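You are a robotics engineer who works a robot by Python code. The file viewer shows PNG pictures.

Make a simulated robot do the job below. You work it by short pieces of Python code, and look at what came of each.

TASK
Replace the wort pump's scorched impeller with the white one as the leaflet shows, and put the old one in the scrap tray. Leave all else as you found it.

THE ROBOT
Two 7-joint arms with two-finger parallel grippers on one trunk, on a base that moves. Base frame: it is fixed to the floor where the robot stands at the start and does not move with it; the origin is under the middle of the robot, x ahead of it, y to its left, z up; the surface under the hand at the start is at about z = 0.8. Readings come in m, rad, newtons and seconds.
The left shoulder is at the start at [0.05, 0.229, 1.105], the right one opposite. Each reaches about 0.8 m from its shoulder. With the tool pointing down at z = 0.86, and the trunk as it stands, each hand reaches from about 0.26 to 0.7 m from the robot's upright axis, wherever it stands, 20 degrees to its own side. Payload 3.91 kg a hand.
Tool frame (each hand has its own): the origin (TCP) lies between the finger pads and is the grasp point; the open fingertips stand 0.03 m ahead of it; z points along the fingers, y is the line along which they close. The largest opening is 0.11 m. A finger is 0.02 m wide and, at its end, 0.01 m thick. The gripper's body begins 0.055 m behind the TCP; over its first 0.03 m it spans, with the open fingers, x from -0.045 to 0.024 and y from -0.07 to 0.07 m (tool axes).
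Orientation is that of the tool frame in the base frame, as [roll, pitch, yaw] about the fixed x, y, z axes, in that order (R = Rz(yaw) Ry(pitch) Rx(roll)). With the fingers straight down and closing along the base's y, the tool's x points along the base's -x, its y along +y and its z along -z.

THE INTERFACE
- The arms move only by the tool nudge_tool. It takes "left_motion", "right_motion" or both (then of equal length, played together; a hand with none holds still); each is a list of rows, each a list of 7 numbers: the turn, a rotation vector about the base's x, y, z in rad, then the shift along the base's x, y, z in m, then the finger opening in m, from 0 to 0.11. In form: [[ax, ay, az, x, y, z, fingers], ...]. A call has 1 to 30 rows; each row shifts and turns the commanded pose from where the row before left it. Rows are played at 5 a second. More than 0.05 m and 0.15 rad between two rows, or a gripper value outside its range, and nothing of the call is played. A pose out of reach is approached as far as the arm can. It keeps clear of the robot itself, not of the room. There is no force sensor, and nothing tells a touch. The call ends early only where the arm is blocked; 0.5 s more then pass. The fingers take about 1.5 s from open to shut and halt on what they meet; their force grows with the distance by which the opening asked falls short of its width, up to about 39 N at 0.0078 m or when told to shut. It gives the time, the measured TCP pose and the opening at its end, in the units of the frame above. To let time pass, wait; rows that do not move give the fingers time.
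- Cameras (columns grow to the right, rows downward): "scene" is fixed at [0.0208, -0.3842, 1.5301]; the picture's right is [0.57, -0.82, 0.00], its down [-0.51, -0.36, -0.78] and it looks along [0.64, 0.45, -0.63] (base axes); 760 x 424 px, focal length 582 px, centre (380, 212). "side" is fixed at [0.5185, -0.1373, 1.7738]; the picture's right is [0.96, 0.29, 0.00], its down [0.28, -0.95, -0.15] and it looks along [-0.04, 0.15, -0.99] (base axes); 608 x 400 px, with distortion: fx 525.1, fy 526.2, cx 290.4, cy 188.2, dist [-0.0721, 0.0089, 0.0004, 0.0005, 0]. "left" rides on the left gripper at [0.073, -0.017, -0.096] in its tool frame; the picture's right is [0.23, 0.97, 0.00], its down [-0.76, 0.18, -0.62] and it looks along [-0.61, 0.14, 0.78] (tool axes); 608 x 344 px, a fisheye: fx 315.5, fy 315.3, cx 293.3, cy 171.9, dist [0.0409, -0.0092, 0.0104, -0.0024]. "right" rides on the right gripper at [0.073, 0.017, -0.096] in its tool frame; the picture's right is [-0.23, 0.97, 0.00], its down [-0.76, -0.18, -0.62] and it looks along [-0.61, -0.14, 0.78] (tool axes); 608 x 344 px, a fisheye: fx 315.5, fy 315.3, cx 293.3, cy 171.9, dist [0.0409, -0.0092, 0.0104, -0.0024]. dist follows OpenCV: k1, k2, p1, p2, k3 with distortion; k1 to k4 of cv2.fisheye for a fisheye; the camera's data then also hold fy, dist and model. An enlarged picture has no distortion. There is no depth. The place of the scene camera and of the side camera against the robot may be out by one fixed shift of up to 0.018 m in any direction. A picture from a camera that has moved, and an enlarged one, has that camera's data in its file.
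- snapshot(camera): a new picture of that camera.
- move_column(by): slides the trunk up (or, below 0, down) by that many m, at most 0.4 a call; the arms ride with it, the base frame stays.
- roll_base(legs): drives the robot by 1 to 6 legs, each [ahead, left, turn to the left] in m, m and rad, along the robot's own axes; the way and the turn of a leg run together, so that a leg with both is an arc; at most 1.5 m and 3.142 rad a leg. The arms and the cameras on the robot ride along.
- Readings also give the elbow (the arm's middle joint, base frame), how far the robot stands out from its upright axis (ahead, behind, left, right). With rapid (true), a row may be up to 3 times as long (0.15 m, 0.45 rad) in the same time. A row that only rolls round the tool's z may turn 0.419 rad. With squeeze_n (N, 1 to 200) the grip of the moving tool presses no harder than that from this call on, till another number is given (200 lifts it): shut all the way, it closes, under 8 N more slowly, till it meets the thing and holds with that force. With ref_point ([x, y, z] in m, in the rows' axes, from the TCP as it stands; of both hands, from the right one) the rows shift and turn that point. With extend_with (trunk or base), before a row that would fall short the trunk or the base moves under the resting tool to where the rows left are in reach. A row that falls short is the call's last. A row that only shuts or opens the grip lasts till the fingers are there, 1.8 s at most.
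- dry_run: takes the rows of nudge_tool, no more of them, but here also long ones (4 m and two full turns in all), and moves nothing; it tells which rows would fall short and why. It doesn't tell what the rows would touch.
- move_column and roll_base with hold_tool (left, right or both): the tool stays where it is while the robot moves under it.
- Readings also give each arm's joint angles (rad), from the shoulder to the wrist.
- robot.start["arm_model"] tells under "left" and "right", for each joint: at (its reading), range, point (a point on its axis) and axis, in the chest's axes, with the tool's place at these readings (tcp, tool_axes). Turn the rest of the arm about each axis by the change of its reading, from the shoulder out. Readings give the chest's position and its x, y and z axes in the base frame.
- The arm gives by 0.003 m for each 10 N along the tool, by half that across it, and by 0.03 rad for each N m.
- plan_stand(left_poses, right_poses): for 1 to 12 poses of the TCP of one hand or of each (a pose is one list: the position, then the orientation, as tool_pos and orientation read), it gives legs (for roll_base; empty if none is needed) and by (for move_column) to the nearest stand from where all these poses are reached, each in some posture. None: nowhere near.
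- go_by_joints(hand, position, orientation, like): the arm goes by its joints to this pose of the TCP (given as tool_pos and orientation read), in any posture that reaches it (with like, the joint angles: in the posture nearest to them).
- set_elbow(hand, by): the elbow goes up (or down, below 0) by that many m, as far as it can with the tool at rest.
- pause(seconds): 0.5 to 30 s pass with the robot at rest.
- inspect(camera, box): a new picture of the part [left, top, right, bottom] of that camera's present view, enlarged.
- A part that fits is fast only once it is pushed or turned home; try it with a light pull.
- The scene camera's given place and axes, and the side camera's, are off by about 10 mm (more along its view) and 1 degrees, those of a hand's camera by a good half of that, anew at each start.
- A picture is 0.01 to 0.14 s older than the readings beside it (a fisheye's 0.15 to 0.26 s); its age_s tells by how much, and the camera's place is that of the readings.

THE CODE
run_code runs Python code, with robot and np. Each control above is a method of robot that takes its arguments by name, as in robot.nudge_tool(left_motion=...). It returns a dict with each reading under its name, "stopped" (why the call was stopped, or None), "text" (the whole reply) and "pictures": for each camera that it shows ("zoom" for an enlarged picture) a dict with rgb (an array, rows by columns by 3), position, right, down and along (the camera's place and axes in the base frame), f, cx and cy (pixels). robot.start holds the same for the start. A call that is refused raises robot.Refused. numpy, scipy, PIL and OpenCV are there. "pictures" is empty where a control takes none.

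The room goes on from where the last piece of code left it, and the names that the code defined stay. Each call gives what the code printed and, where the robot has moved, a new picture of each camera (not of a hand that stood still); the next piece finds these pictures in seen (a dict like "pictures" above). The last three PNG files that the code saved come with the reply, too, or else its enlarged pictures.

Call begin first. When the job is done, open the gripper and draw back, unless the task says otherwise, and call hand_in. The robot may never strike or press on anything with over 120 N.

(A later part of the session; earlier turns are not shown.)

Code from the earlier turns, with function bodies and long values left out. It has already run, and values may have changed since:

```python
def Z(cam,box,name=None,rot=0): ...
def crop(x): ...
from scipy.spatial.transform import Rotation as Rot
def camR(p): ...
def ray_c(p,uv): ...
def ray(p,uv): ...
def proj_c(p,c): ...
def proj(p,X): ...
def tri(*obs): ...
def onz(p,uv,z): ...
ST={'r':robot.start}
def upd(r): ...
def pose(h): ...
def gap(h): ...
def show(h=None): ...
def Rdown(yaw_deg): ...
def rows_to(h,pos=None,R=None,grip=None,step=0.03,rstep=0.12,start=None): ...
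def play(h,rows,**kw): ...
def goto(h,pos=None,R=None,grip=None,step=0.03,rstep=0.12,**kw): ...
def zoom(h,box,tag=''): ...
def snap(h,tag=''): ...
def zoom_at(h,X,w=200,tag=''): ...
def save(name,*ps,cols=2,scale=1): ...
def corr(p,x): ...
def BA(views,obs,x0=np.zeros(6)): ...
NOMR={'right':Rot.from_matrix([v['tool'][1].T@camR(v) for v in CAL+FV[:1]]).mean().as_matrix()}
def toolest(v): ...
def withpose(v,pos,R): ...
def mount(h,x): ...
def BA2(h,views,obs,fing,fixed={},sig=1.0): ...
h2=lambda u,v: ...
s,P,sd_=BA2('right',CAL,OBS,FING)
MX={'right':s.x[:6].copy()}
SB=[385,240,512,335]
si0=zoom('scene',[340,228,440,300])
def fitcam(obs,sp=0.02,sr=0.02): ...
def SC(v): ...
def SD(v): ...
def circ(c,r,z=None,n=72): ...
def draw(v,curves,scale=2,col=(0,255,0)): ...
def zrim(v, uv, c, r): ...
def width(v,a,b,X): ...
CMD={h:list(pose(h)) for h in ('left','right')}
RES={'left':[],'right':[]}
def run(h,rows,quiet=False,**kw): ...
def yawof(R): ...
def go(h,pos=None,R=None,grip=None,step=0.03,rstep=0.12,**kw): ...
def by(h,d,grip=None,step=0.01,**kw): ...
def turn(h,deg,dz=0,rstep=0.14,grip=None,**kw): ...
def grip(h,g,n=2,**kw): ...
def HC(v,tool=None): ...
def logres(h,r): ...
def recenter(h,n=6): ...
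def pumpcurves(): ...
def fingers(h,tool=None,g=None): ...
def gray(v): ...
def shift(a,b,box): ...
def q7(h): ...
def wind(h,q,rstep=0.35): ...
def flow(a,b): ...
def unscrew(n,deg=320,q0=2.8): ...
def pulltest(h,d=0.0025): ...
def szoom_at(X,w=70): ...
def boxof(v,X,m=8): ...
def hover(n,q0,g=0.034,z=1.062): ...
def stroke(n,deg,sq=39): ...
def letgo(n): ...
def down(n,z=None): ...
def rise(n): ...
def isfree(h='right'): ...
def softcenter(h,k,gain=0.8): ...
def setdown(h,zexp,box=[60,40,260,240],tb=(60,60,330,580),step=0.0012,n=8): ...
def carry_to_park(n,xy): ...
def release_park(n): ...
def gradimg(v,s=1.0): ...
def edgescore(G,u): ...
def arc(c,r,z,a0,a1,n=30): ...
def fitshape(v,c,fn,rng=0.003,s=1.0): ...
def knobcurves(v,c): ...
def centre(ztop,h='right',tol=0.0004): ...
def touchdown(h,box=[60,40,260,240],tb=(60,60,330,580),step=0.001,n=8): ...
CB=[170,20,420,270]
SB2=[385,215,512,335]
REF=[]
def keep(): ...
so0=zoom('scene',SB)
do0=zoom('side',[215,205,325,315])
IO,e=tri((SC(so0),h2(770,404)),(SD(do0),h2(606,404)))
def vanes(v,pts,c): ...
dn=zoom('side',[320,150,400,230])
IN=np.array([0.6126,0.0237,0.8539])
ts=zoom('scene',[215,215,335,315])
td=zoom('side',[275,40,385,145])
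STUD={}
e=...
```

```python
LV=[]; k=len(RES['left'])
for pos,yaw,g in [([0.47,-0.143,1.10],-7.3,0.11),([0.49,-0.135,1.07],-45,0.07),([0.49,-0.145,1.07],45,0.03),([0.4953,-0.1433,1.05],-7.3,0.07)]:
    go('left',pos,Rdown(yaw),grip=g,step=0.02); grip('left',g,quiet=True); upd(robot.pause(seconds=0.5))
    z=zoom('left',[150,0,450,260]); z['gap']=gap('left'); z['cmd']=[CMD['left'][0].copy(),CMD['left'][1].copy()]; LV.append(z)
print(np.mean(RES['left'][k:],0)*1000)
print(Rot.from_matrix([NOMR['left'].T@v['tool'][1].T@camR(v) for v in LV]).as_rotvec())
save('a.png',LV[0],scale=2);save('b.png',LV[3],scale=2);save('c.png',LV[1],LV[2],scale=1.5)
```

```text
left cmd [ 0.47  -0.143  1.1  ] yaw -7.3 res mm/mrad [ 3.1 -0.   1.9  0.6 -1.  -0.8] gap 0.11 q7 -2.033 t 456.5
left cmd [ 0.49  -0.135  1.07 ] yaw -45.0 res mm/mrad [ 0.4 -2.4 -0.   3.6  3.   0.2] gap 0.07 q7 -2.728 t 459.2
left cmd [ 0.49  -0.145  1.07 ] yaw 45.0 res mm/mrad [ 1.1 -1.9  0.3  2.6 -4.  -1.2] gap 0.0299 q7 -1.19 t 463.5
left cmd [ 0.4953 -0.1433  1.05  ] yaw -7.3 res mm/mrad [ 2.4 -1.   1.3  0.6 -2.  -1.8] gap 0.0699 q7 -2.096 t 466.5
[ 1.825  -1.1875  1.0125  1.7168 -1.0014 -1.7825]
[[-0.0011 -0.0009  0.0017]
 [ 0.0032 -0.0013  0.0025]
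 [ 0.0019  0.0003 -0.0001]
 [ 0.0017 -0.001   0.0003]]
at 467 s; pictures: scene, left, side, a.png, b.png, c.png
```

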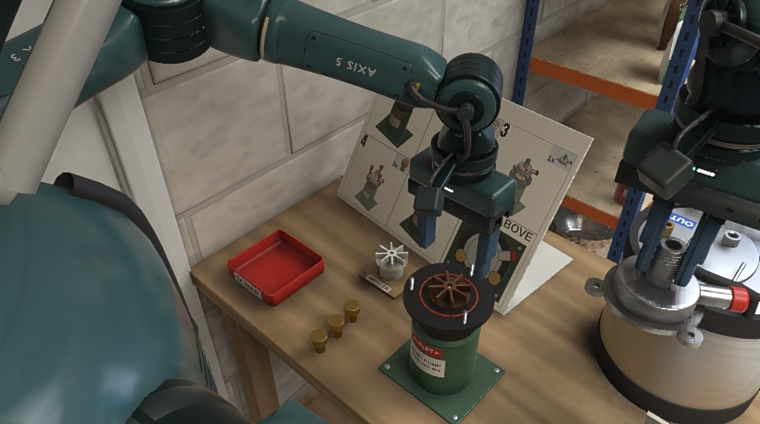

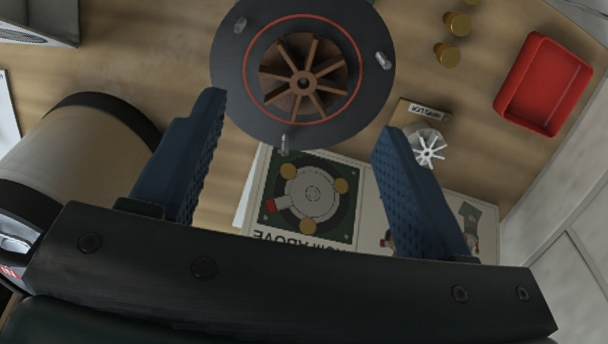

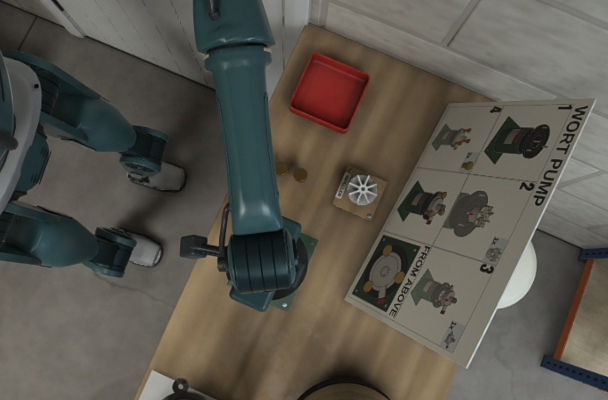

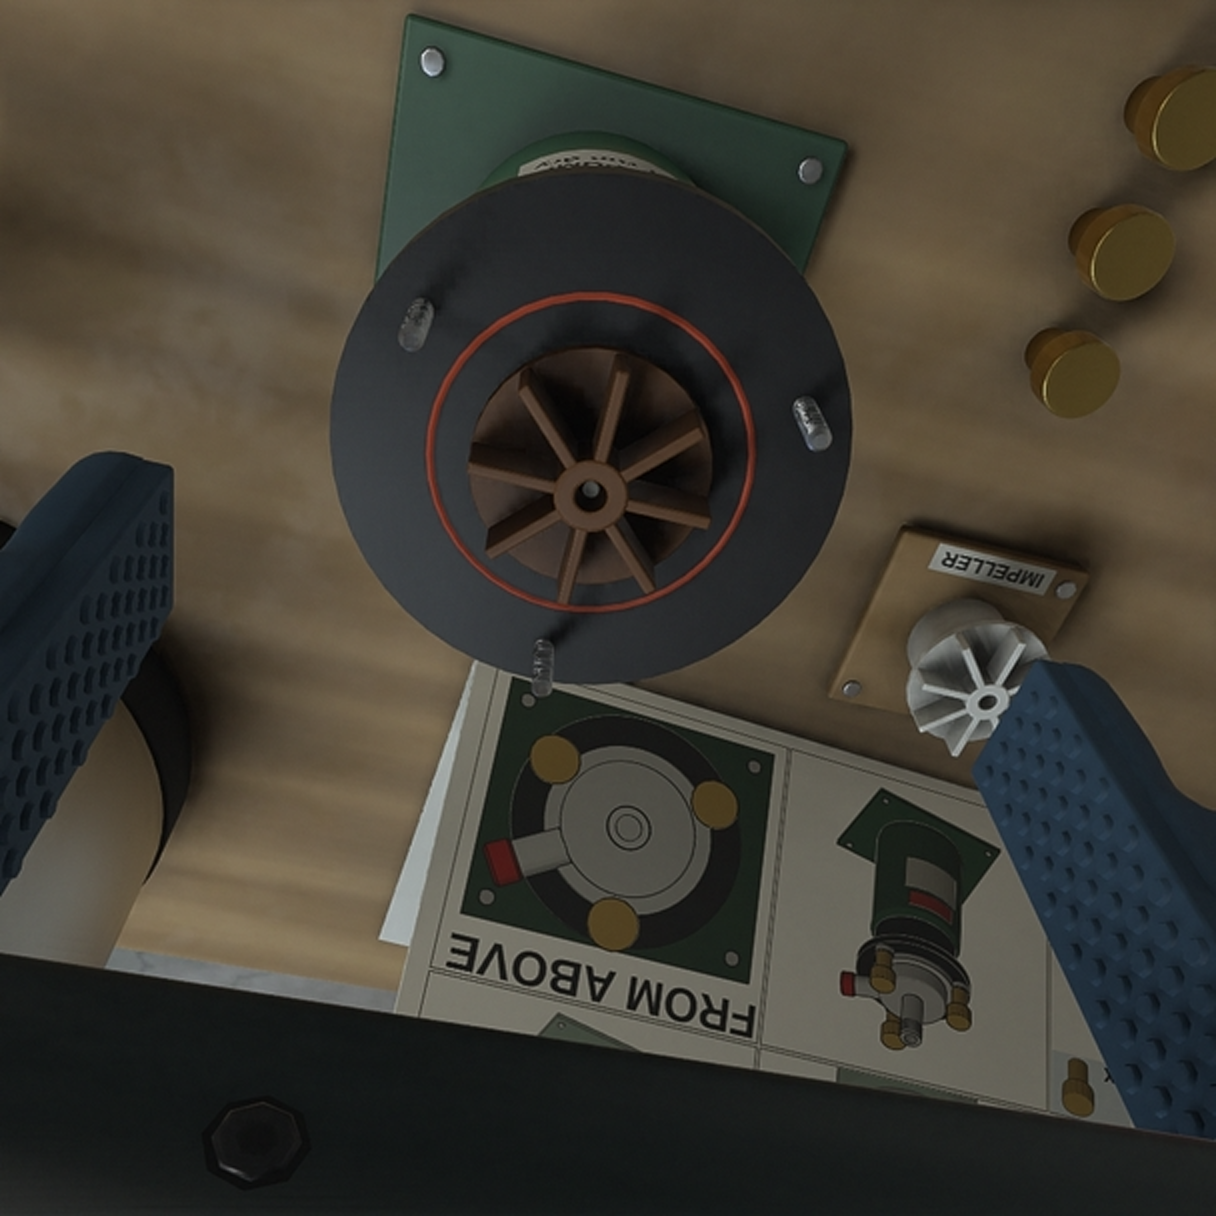

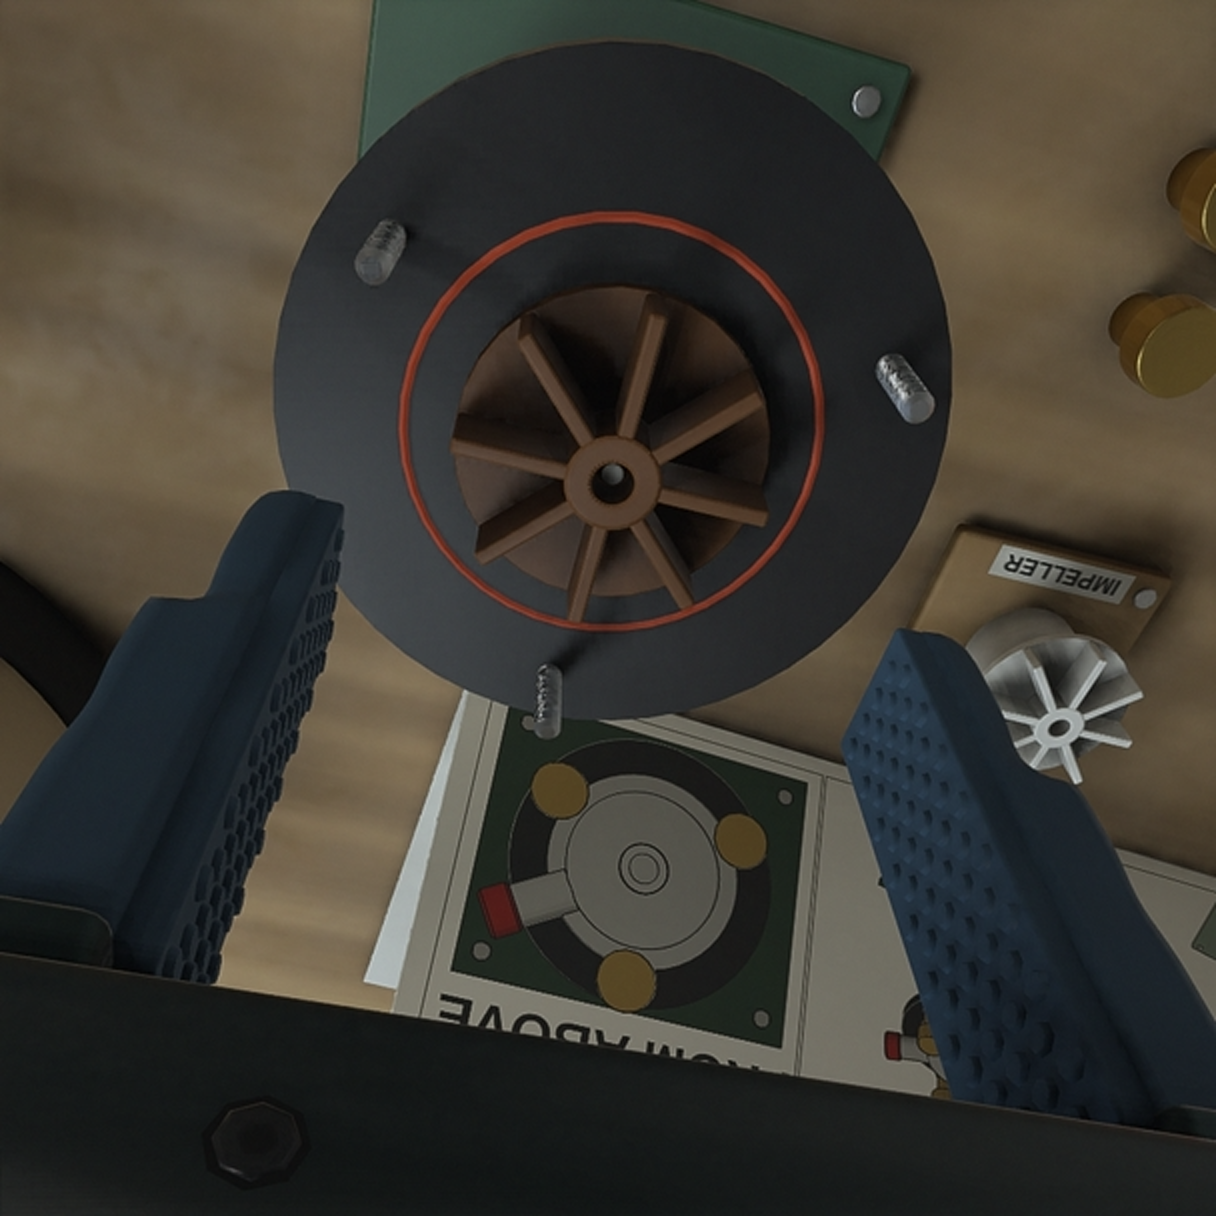

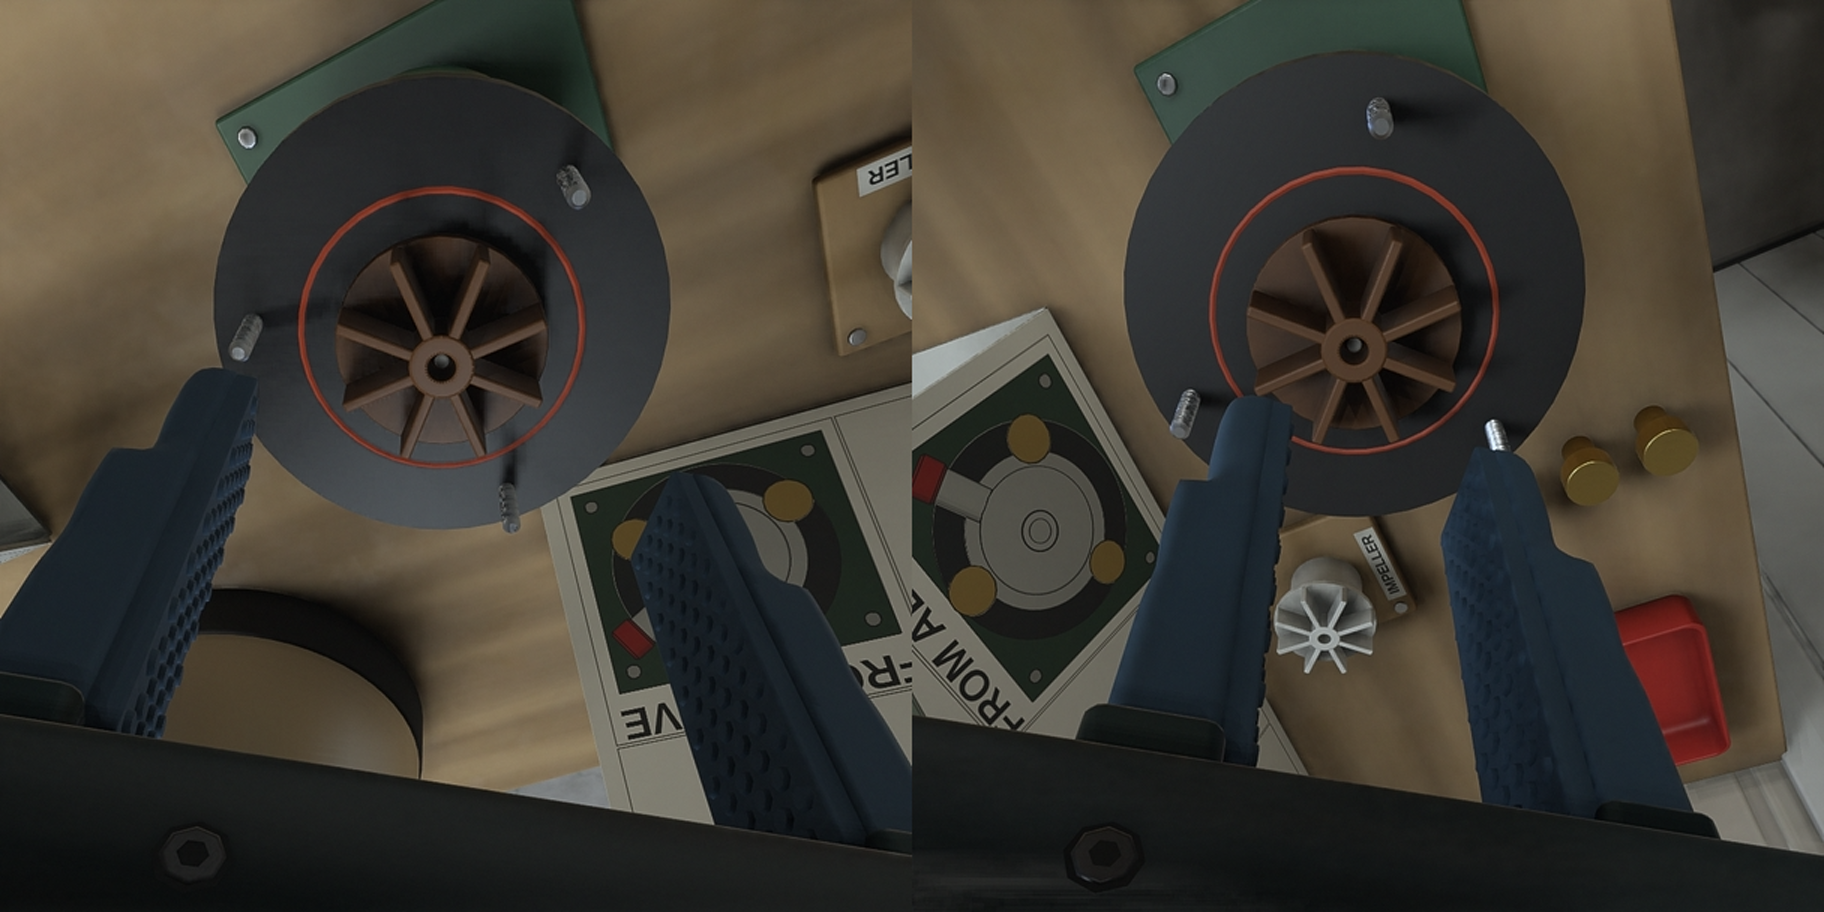

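```python
h15=lambda u,v:((u+.5)/1.5-.5,(v+.5)/1.5-.5)
fixed={'hub':IO,'tL':STUD['nL'],'tR':STUD['nR'],'tF':STUD['nF'],'sA':P['sA'],'sB':P['sB'],'sD':P['sD']}
LO=[{'hub':h2(590,495),'tL':h2(819,439),'tR':h2(411,340),'tF':h2(541,689),'sA':h2(431,61),'sB':h2(810,171),'new':h2(987,702),'i1':h2(852,689),'i2':h2(1067,590)},
{'hub':h15(441,367),'tL':h15(579,197),'tR':h15(239,353),'tF':h15(511,525),'sA':h15(246,138),'i1':h15(857,338)},
{'hub':h15(1354-912,351),'tR':h15(1380-912,127),'tF':h15(1179-912,430),'sD':h15(1166-912,84),'new':h15(1324-912,638),'i2':h15(1401-912,608)},
{'hub':h2(612,483),'tL':h2(918,407),'tR':h2(372,268),'tF':h2(547,730),'sB':h2(867,102),'new':h2(1061,727),'i2':h2(1147,599)}]
LF=[(LV[0],.11,1,-1,h2(174,466)),(LV[0],.11,-1,-1,h2(173,610)),(LV[0],.11,1,1,h2(1038,660)),(LV[0],.11,-1,1,h2(972,770)),
(LV[3],.07,1,-1,h2(344,504)),(LV[3],.07,1,1,h2(898,628)),(LV[3],.07,-1,1,h2(841,744)),
(LV[2],.03,1,-1,h15(1293-912,408)),(LV[2],.03,1,1,h15(1478-912,448)),(LV[2],.03,-1,1,h15(1441-912,539))]
s,PL,sd_=BA2('left',LV,LO,LF,fixed)
print(s.x[:8],sd_[:8],np.sqrt(np.mean(s.fun**2)));print(s.fun.round(1)); print(s.x[8:32].reshape(-1,6)); print(PL)
MX['left']=s.x[:6].copy()
IN2,e=tri((SC(si0),h2(781,292)),(SD(dn),h2(637,387))); print(IN2,e)
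softcenter('left',k,1.0)
def impcurves(v,c,a0=37.7):
    return [circ(c,.0078,n=40),circ(c,.0034,n=20)]
def impdraw(c,a0=37.7):
    return [circ(c,.008,n=30),circ(c,.0034,n=16)]+[np.array([c+r_*np.array([np.cos(np.radians(a0+45*i)),np.sin(np.radians(a0+45*i)),0]) for r_ in (.014,.018,.022,.026)]) for i in range(8)]
go('left',[IO[0],IO[1],1.02],Rdown(-7.3),grip=0.066,step=0.01); go('left',[IO[0],IO[1],0.998],step=0.006); upd(robot.pause(seconds=0.5))
LB=[190,30,410,250]
zh=zoom('left',LB); zs=zoom('scene',SB)
save('a.png',draw(HC(zh,CMD['left']),impdraw(IO),2)); save('b.png',draw(SC(zs),fingers('left'),2))
```

```text
[-0.0052 -0.0043  0.0057 -0.0053  0.0048 -0.0065  0.0095  0.0299] [0.0003 0.0003 0.0004 0.0017 0.0019 0.0013 0.0001 0.0004] 0.7203143078137907
[ 0.1  0.5 -0.2 -0.  -0.2 -1.3  0.2  0.1  0.5  0.8 -0.2 -0.5  0.3 -0.4 -0.1  0.5 -0.2  0.   0.3  0.3 -0.8 -0.4 -0.  -1.   0.3  1.2  0.8 -0.4 -0.1 -0.3 -0.2
 -0.3  0.7 -0.9  0.4  0.9 -0.6  0.7  0.   0.2 -0.2  0.1  0.3  0.4  0.2 -0.  -0.  -0.7  0.3  0.4 -0.5 -0.6 -0.3  0.2  0.2 -0.2 -0.4  0.9 -0.4 -0.2  0.8 -0.1
  0.3  1.   1.6  1.2 -0.3  0.1 -0.5  0.5  2.6 -0.5 -3.  -1.1 -1.7 -0.9 -1.1 -0.1 -0.6  0.2 -0.1  0.  -0.9  0.8 -0.2  0.7  0.  -0.  -1.2  0.3  0.7  0.4 -0.6
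  0.3 -1.6  0.7  0.4 -0.2  0.5  0.1 -1.  -0.9  1.1 -0.7  0.6 -0.8 -0.5 -0.2]
[[-0.0009 -0.0001 -0.0005  0.0003 -0.0002  0.0001]
 [-0.0007  0.0007 -0.0002  0.0014  0.0001 -0.0001]
 [-0.001   0.0003  0.0005  0.0008 -0.0012  0.0005]
 [-0.0012  0.0006  0.0003 -0.0004  0.001   0.0001]]
{'i1': array([ 0.6377, -0.0138,  0.8128]), 'i2': array([0.5836, 0.0582, 0.811 ]), 'new': array([0.6115, 0.0229, 0.8539])}
[0.6108 0.0221 0.8559] [0.0002, 0.0002]
  aim corrected [ 1.8 -1.2  1.   0.9 -0.5 -0.9]
left cmd [ 0.4953 -0.1433  1.02  ] yaw -7.3 res mm/mrad [-0.8 -0.4 -1.9  0.6 -1.  -1.8] gap 0.0658 q7 -2.084 t 468.7
left cmd [ 0.4953 -0.1433  0.998 ] yaw -7.3 res mm/mrad [-0.3 -0.4 -0.9 -0.6 -1.  -1.8] gap 0.0658 q7 -2.084 t 470.0
at 470 s; pictures: scene, left, side, a.png, b.png
```

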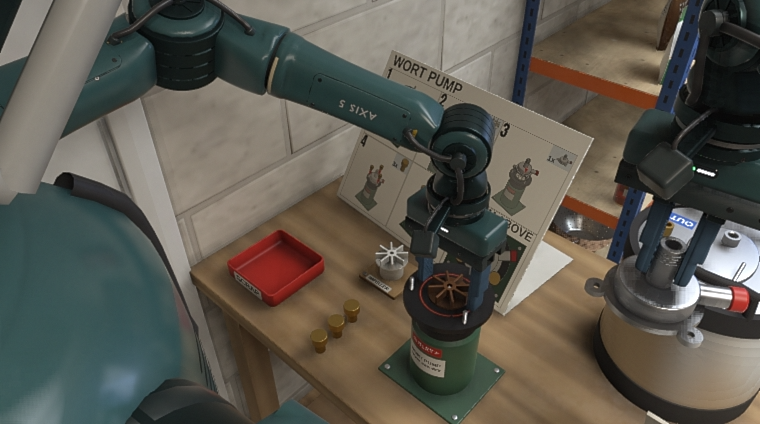

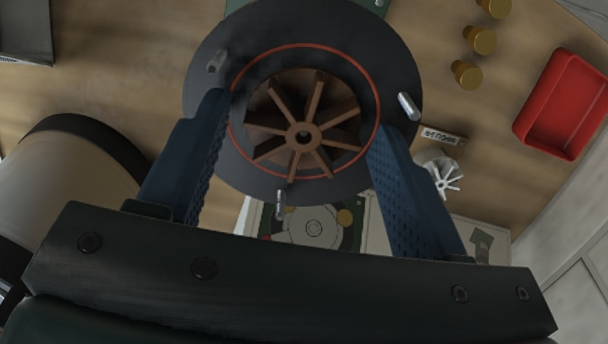

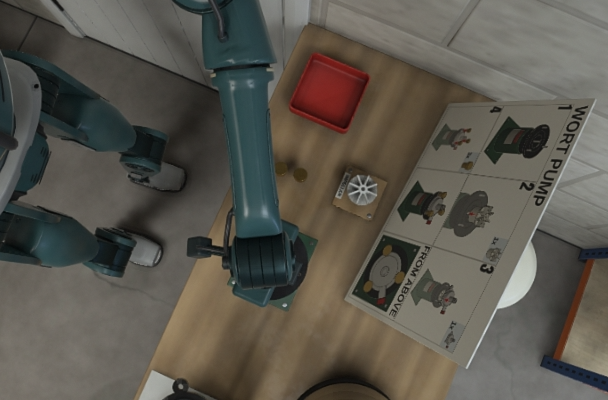

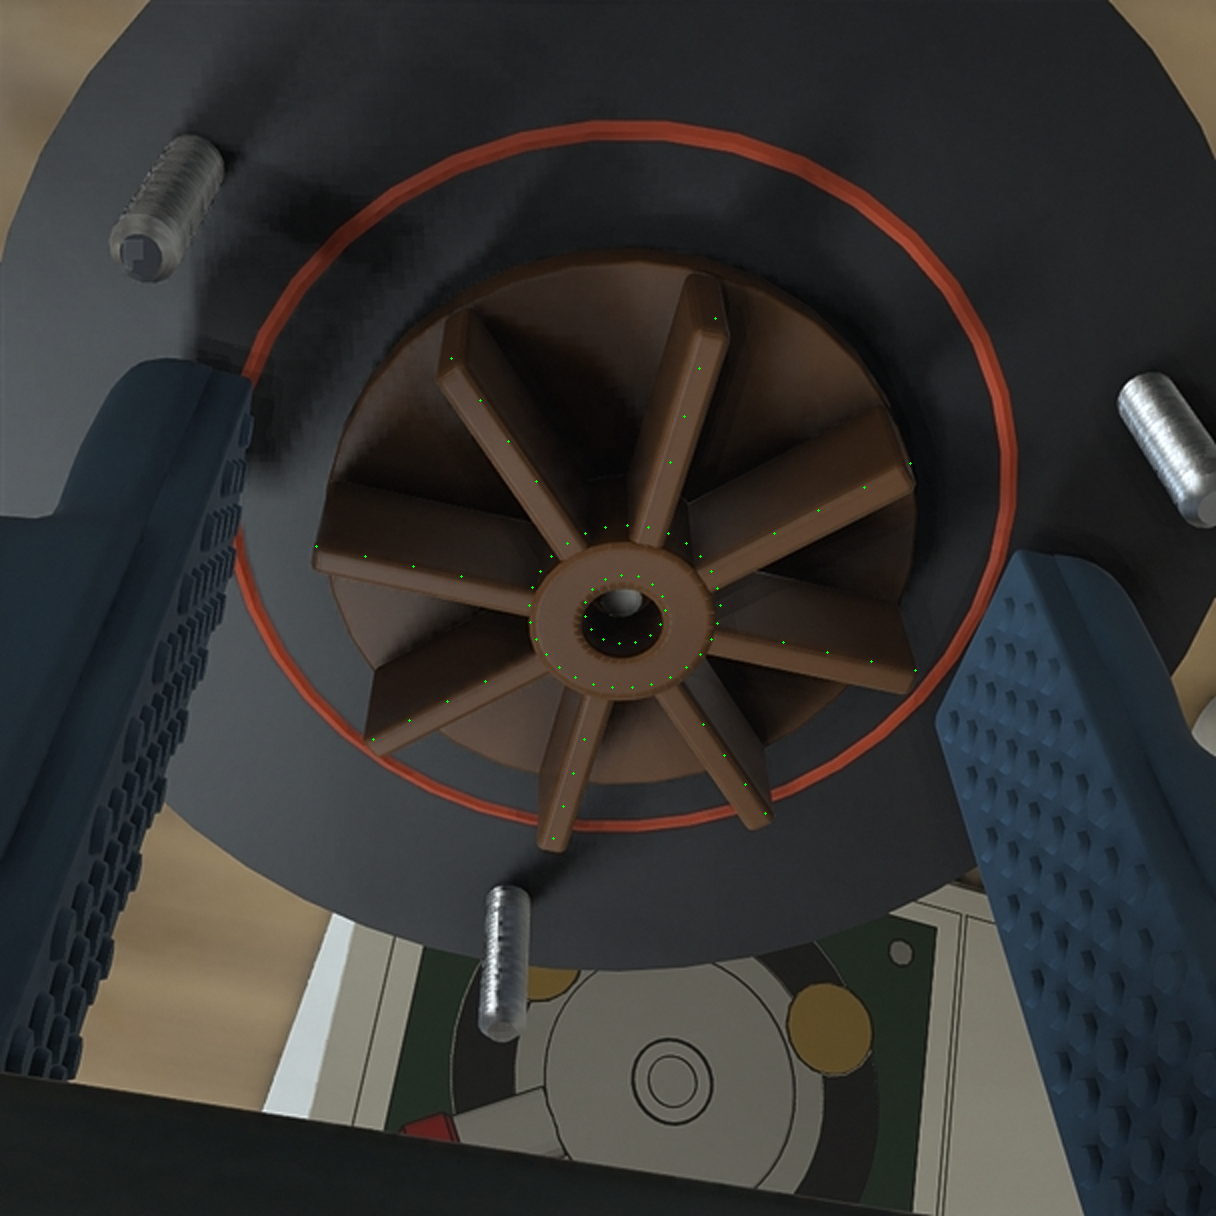

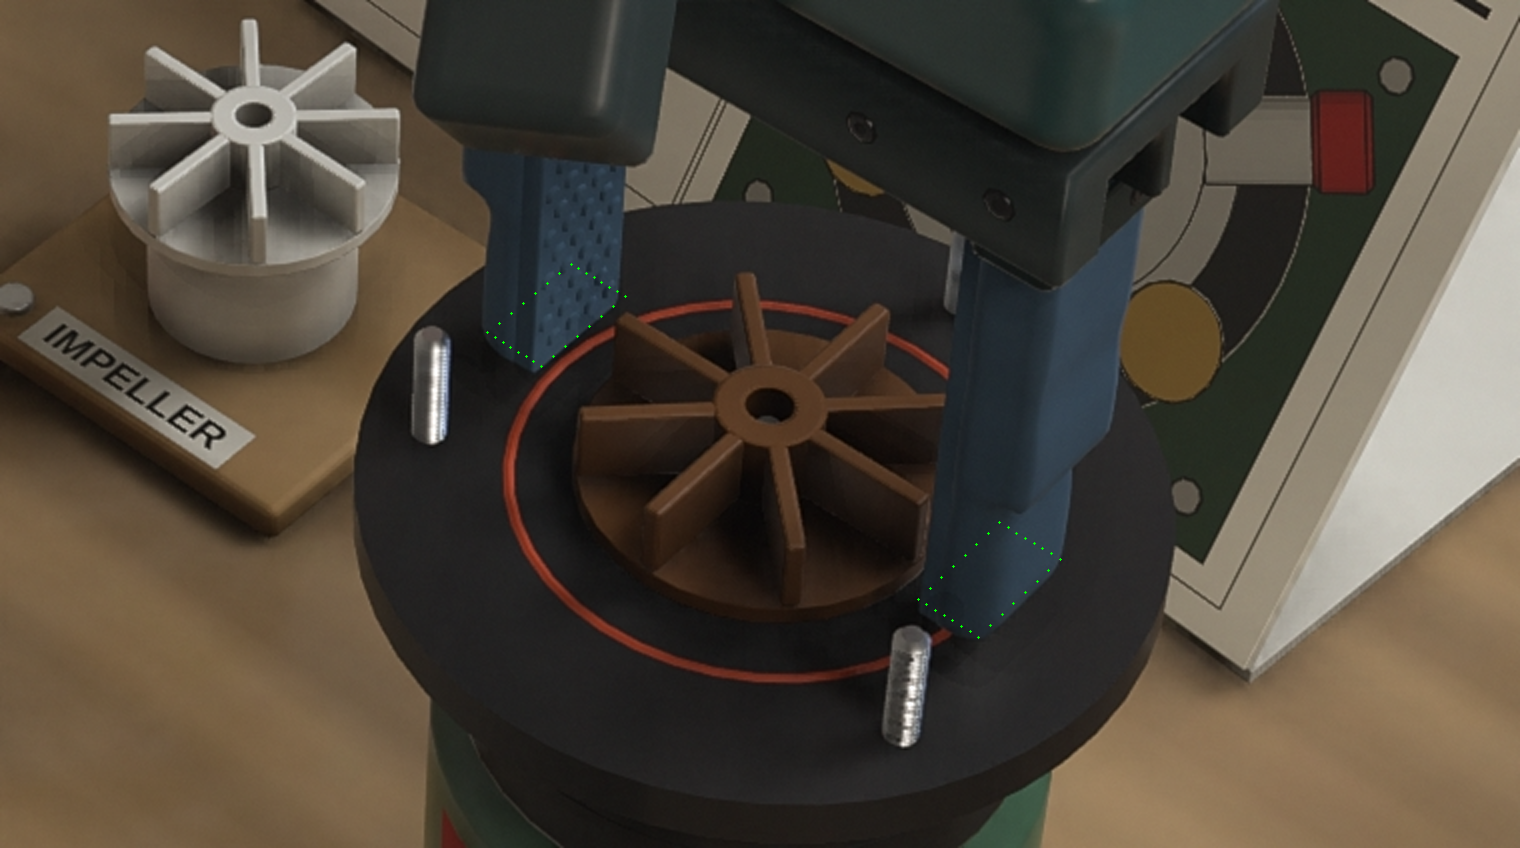

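```python
by('left',[0.0006,0,-0.005],step=0.003)
grip('left',0.0,squeeze_n=20); upd(robot.pause(seconds=0.5))
REFI=[]
def keepi():
    upd(robot.pause(seconds=0.5))
    REFI.append(dict(cmd=[CMD['left'][0].copy(),CMD['left'][1].copy()],read=pose('left'),h=zoom('left',LB),s=zoom('scene',SB2)))
keepi()
for dz in (0.003,0.005):
    by('left',[0,0,dz],step=0.002); keepi()
save('a.png',*[r['h'] for r in REFI],cols=3); save('b.png',*[r['s'] for r in REFI])
```

```text
left cmd [ 0.4959 -0.1433  0.993 ] yaw -7.3 res mm/mrad [-1.2 -1.6 -0.6  0.6 -1.  -1.8] gap 0.0658 q7 -2.084 t 471.1
left cmd [ 0.4959 -0.1433  0.993 ] yaw -7.3 res mm/mrad [-0.8 -1.7 -0.7 -0.6 -1.  -1.8] gap 0.0536 q7 -2.086 t 472.3
left cmd [ 0.4959 -0.1433  0.996 ] yaw -7.3 res mm/mrad [-0.7 -0.  -1.2 -0.6 -1.  -1.8] gap 0.0536 q7 -2.086 t 474.0
left cmd [ 0.4959 -0.1433  1.001 ] yaw -7.3 res mm/mrad [ 0.1 -0.2 -1.1  0.6 -1.  -1.8] gap 0.0536 q7 -2.087 t 475.4
at 476 s; pictures: scene, left, side, a.png, b.png
```

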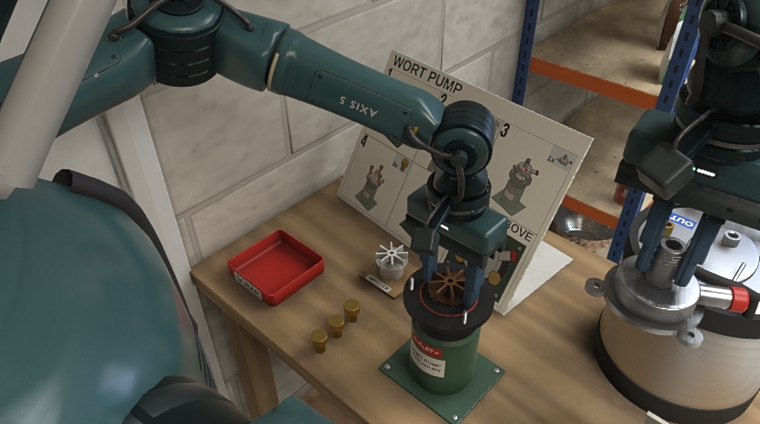

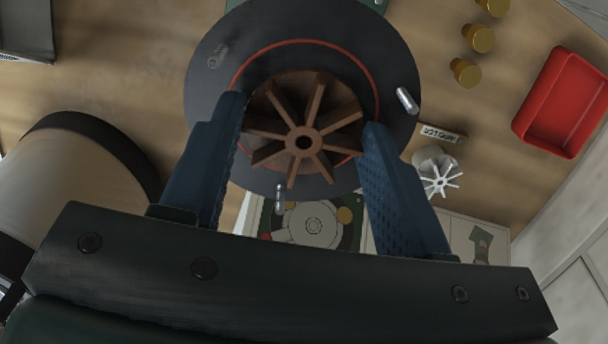

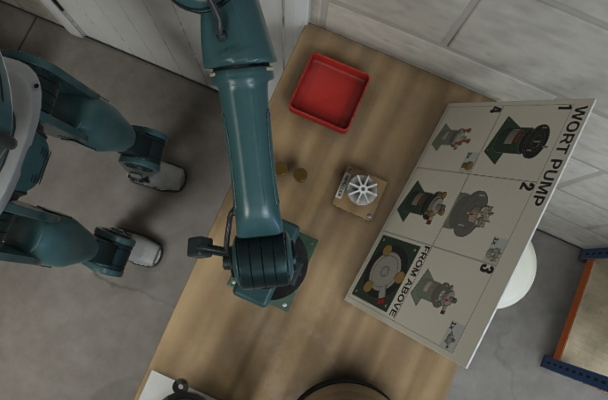

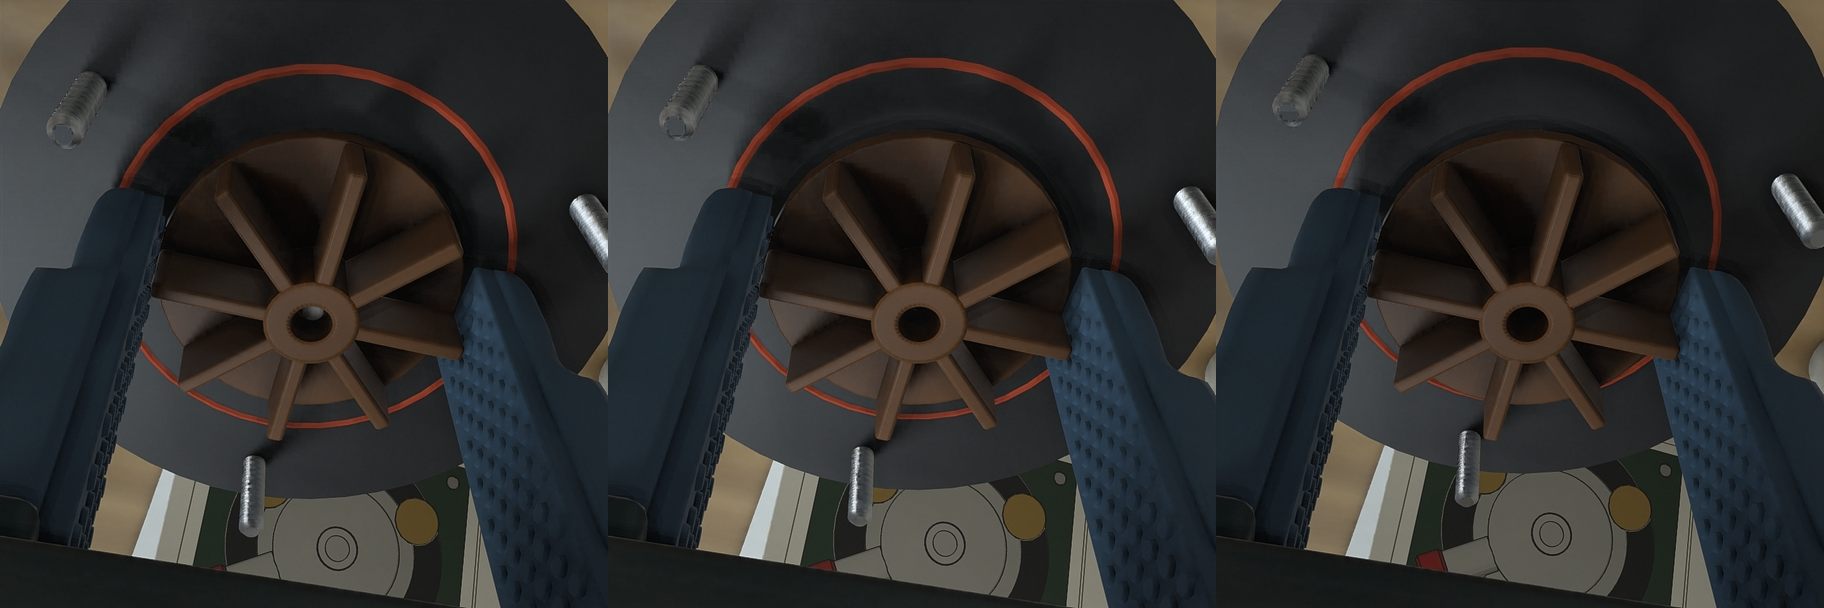

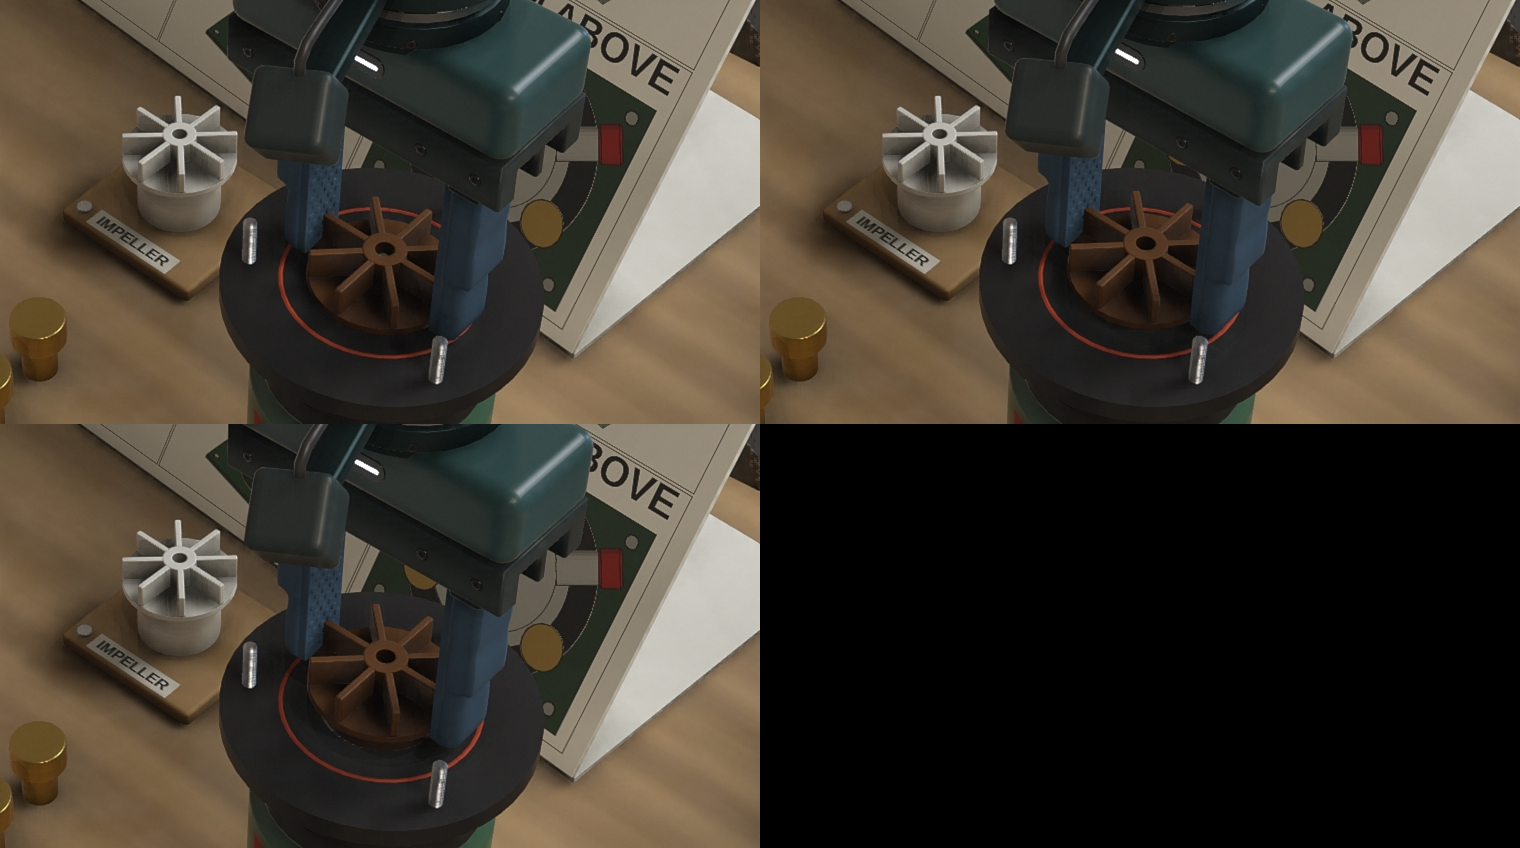

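```python
for dz in (0.012,0.012,0.006,0.006,0.008):
    by('left',[0,0,dz],step=0.003); keepi()
by('left',[0,0,0.035],step=0.01); keepi()
save('a.png',*[r['h'] for r in REFI[3:]],cols=3); save('b.png',*[r['s'] for r in REFI[3:]])
TR=[tri((SC(ts),a),(SD(td),b)) for a,b in [((400,63),(1212-760,137)),((585,185),(1124-760,341)),((365,343),(912-760,250)),((180,202),(1003-760,52))]]
print(TR); TC=np.mean([t[0] for t in TR],0); print(TC)
```

```text
left cmd [ 0.4959 -0.1433  1.013 ] yaw -7.3 res mm/mrad [-2.   0.2 -0.8 -0.6 -1.  -1.8] gap 0.0536 q7 -2.086 t 477.2
left cmd [ 0.4959 -0.1433  1.025 ] yaw -7.3 res mm/mrad [-2.1 -0.6 -0.7  0.6 -2.  -1.8] gap 0.0536 q7 -2.082 t 479.0
left cmd [ 0.4959 -0.1433  1.031 ] yaw -7.3 res mm/mrad [-1.5 -0.6 -1.9  0.6  1.  -2.8] gap 0.0536 q7 -2.087 t 480.5
left cmd [ 0.4959 -0.1433  1.037 ] yaw -7.3 res mm/mrad [-0.4  0.6 -1.6 -0.6 -1.  -1.8] gap 0.0536 q7 -2.087 t 481.9
left cmd [ 0.4959 -0.1433  1.045 ] yaw -7.3 res mm/mrad [-0.5 -0.4 -2.4 -0.6 -1.  -1.8] gap 0.0536 q7 -2.089 t 483.3
left cmd [ 0.4959 -0.1433  1.08  ] yaw -7.3 res mm/mrad [-0.6 -0.4 -0.8  1.6  1.  -4.8] gap 0.0536 q7 -2.096 t 485.1
[(array([0.569 , 0.2338, 0.8314]), [0.0002, 0.0002]), (array([0.5553, 0.122 , 0.832 ]), [0.0004, 0.0004]), (array([0.4443, 0.1359, 0.8309]), [0.0003, 0.0003]), (array([0.4579, 0.2468, 0.8311]), [0.0006, 0.0006])]
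[0.5066 0.1846 0.8314]
at 486 s; pictures: scene, left, side, a.png, b.png
```

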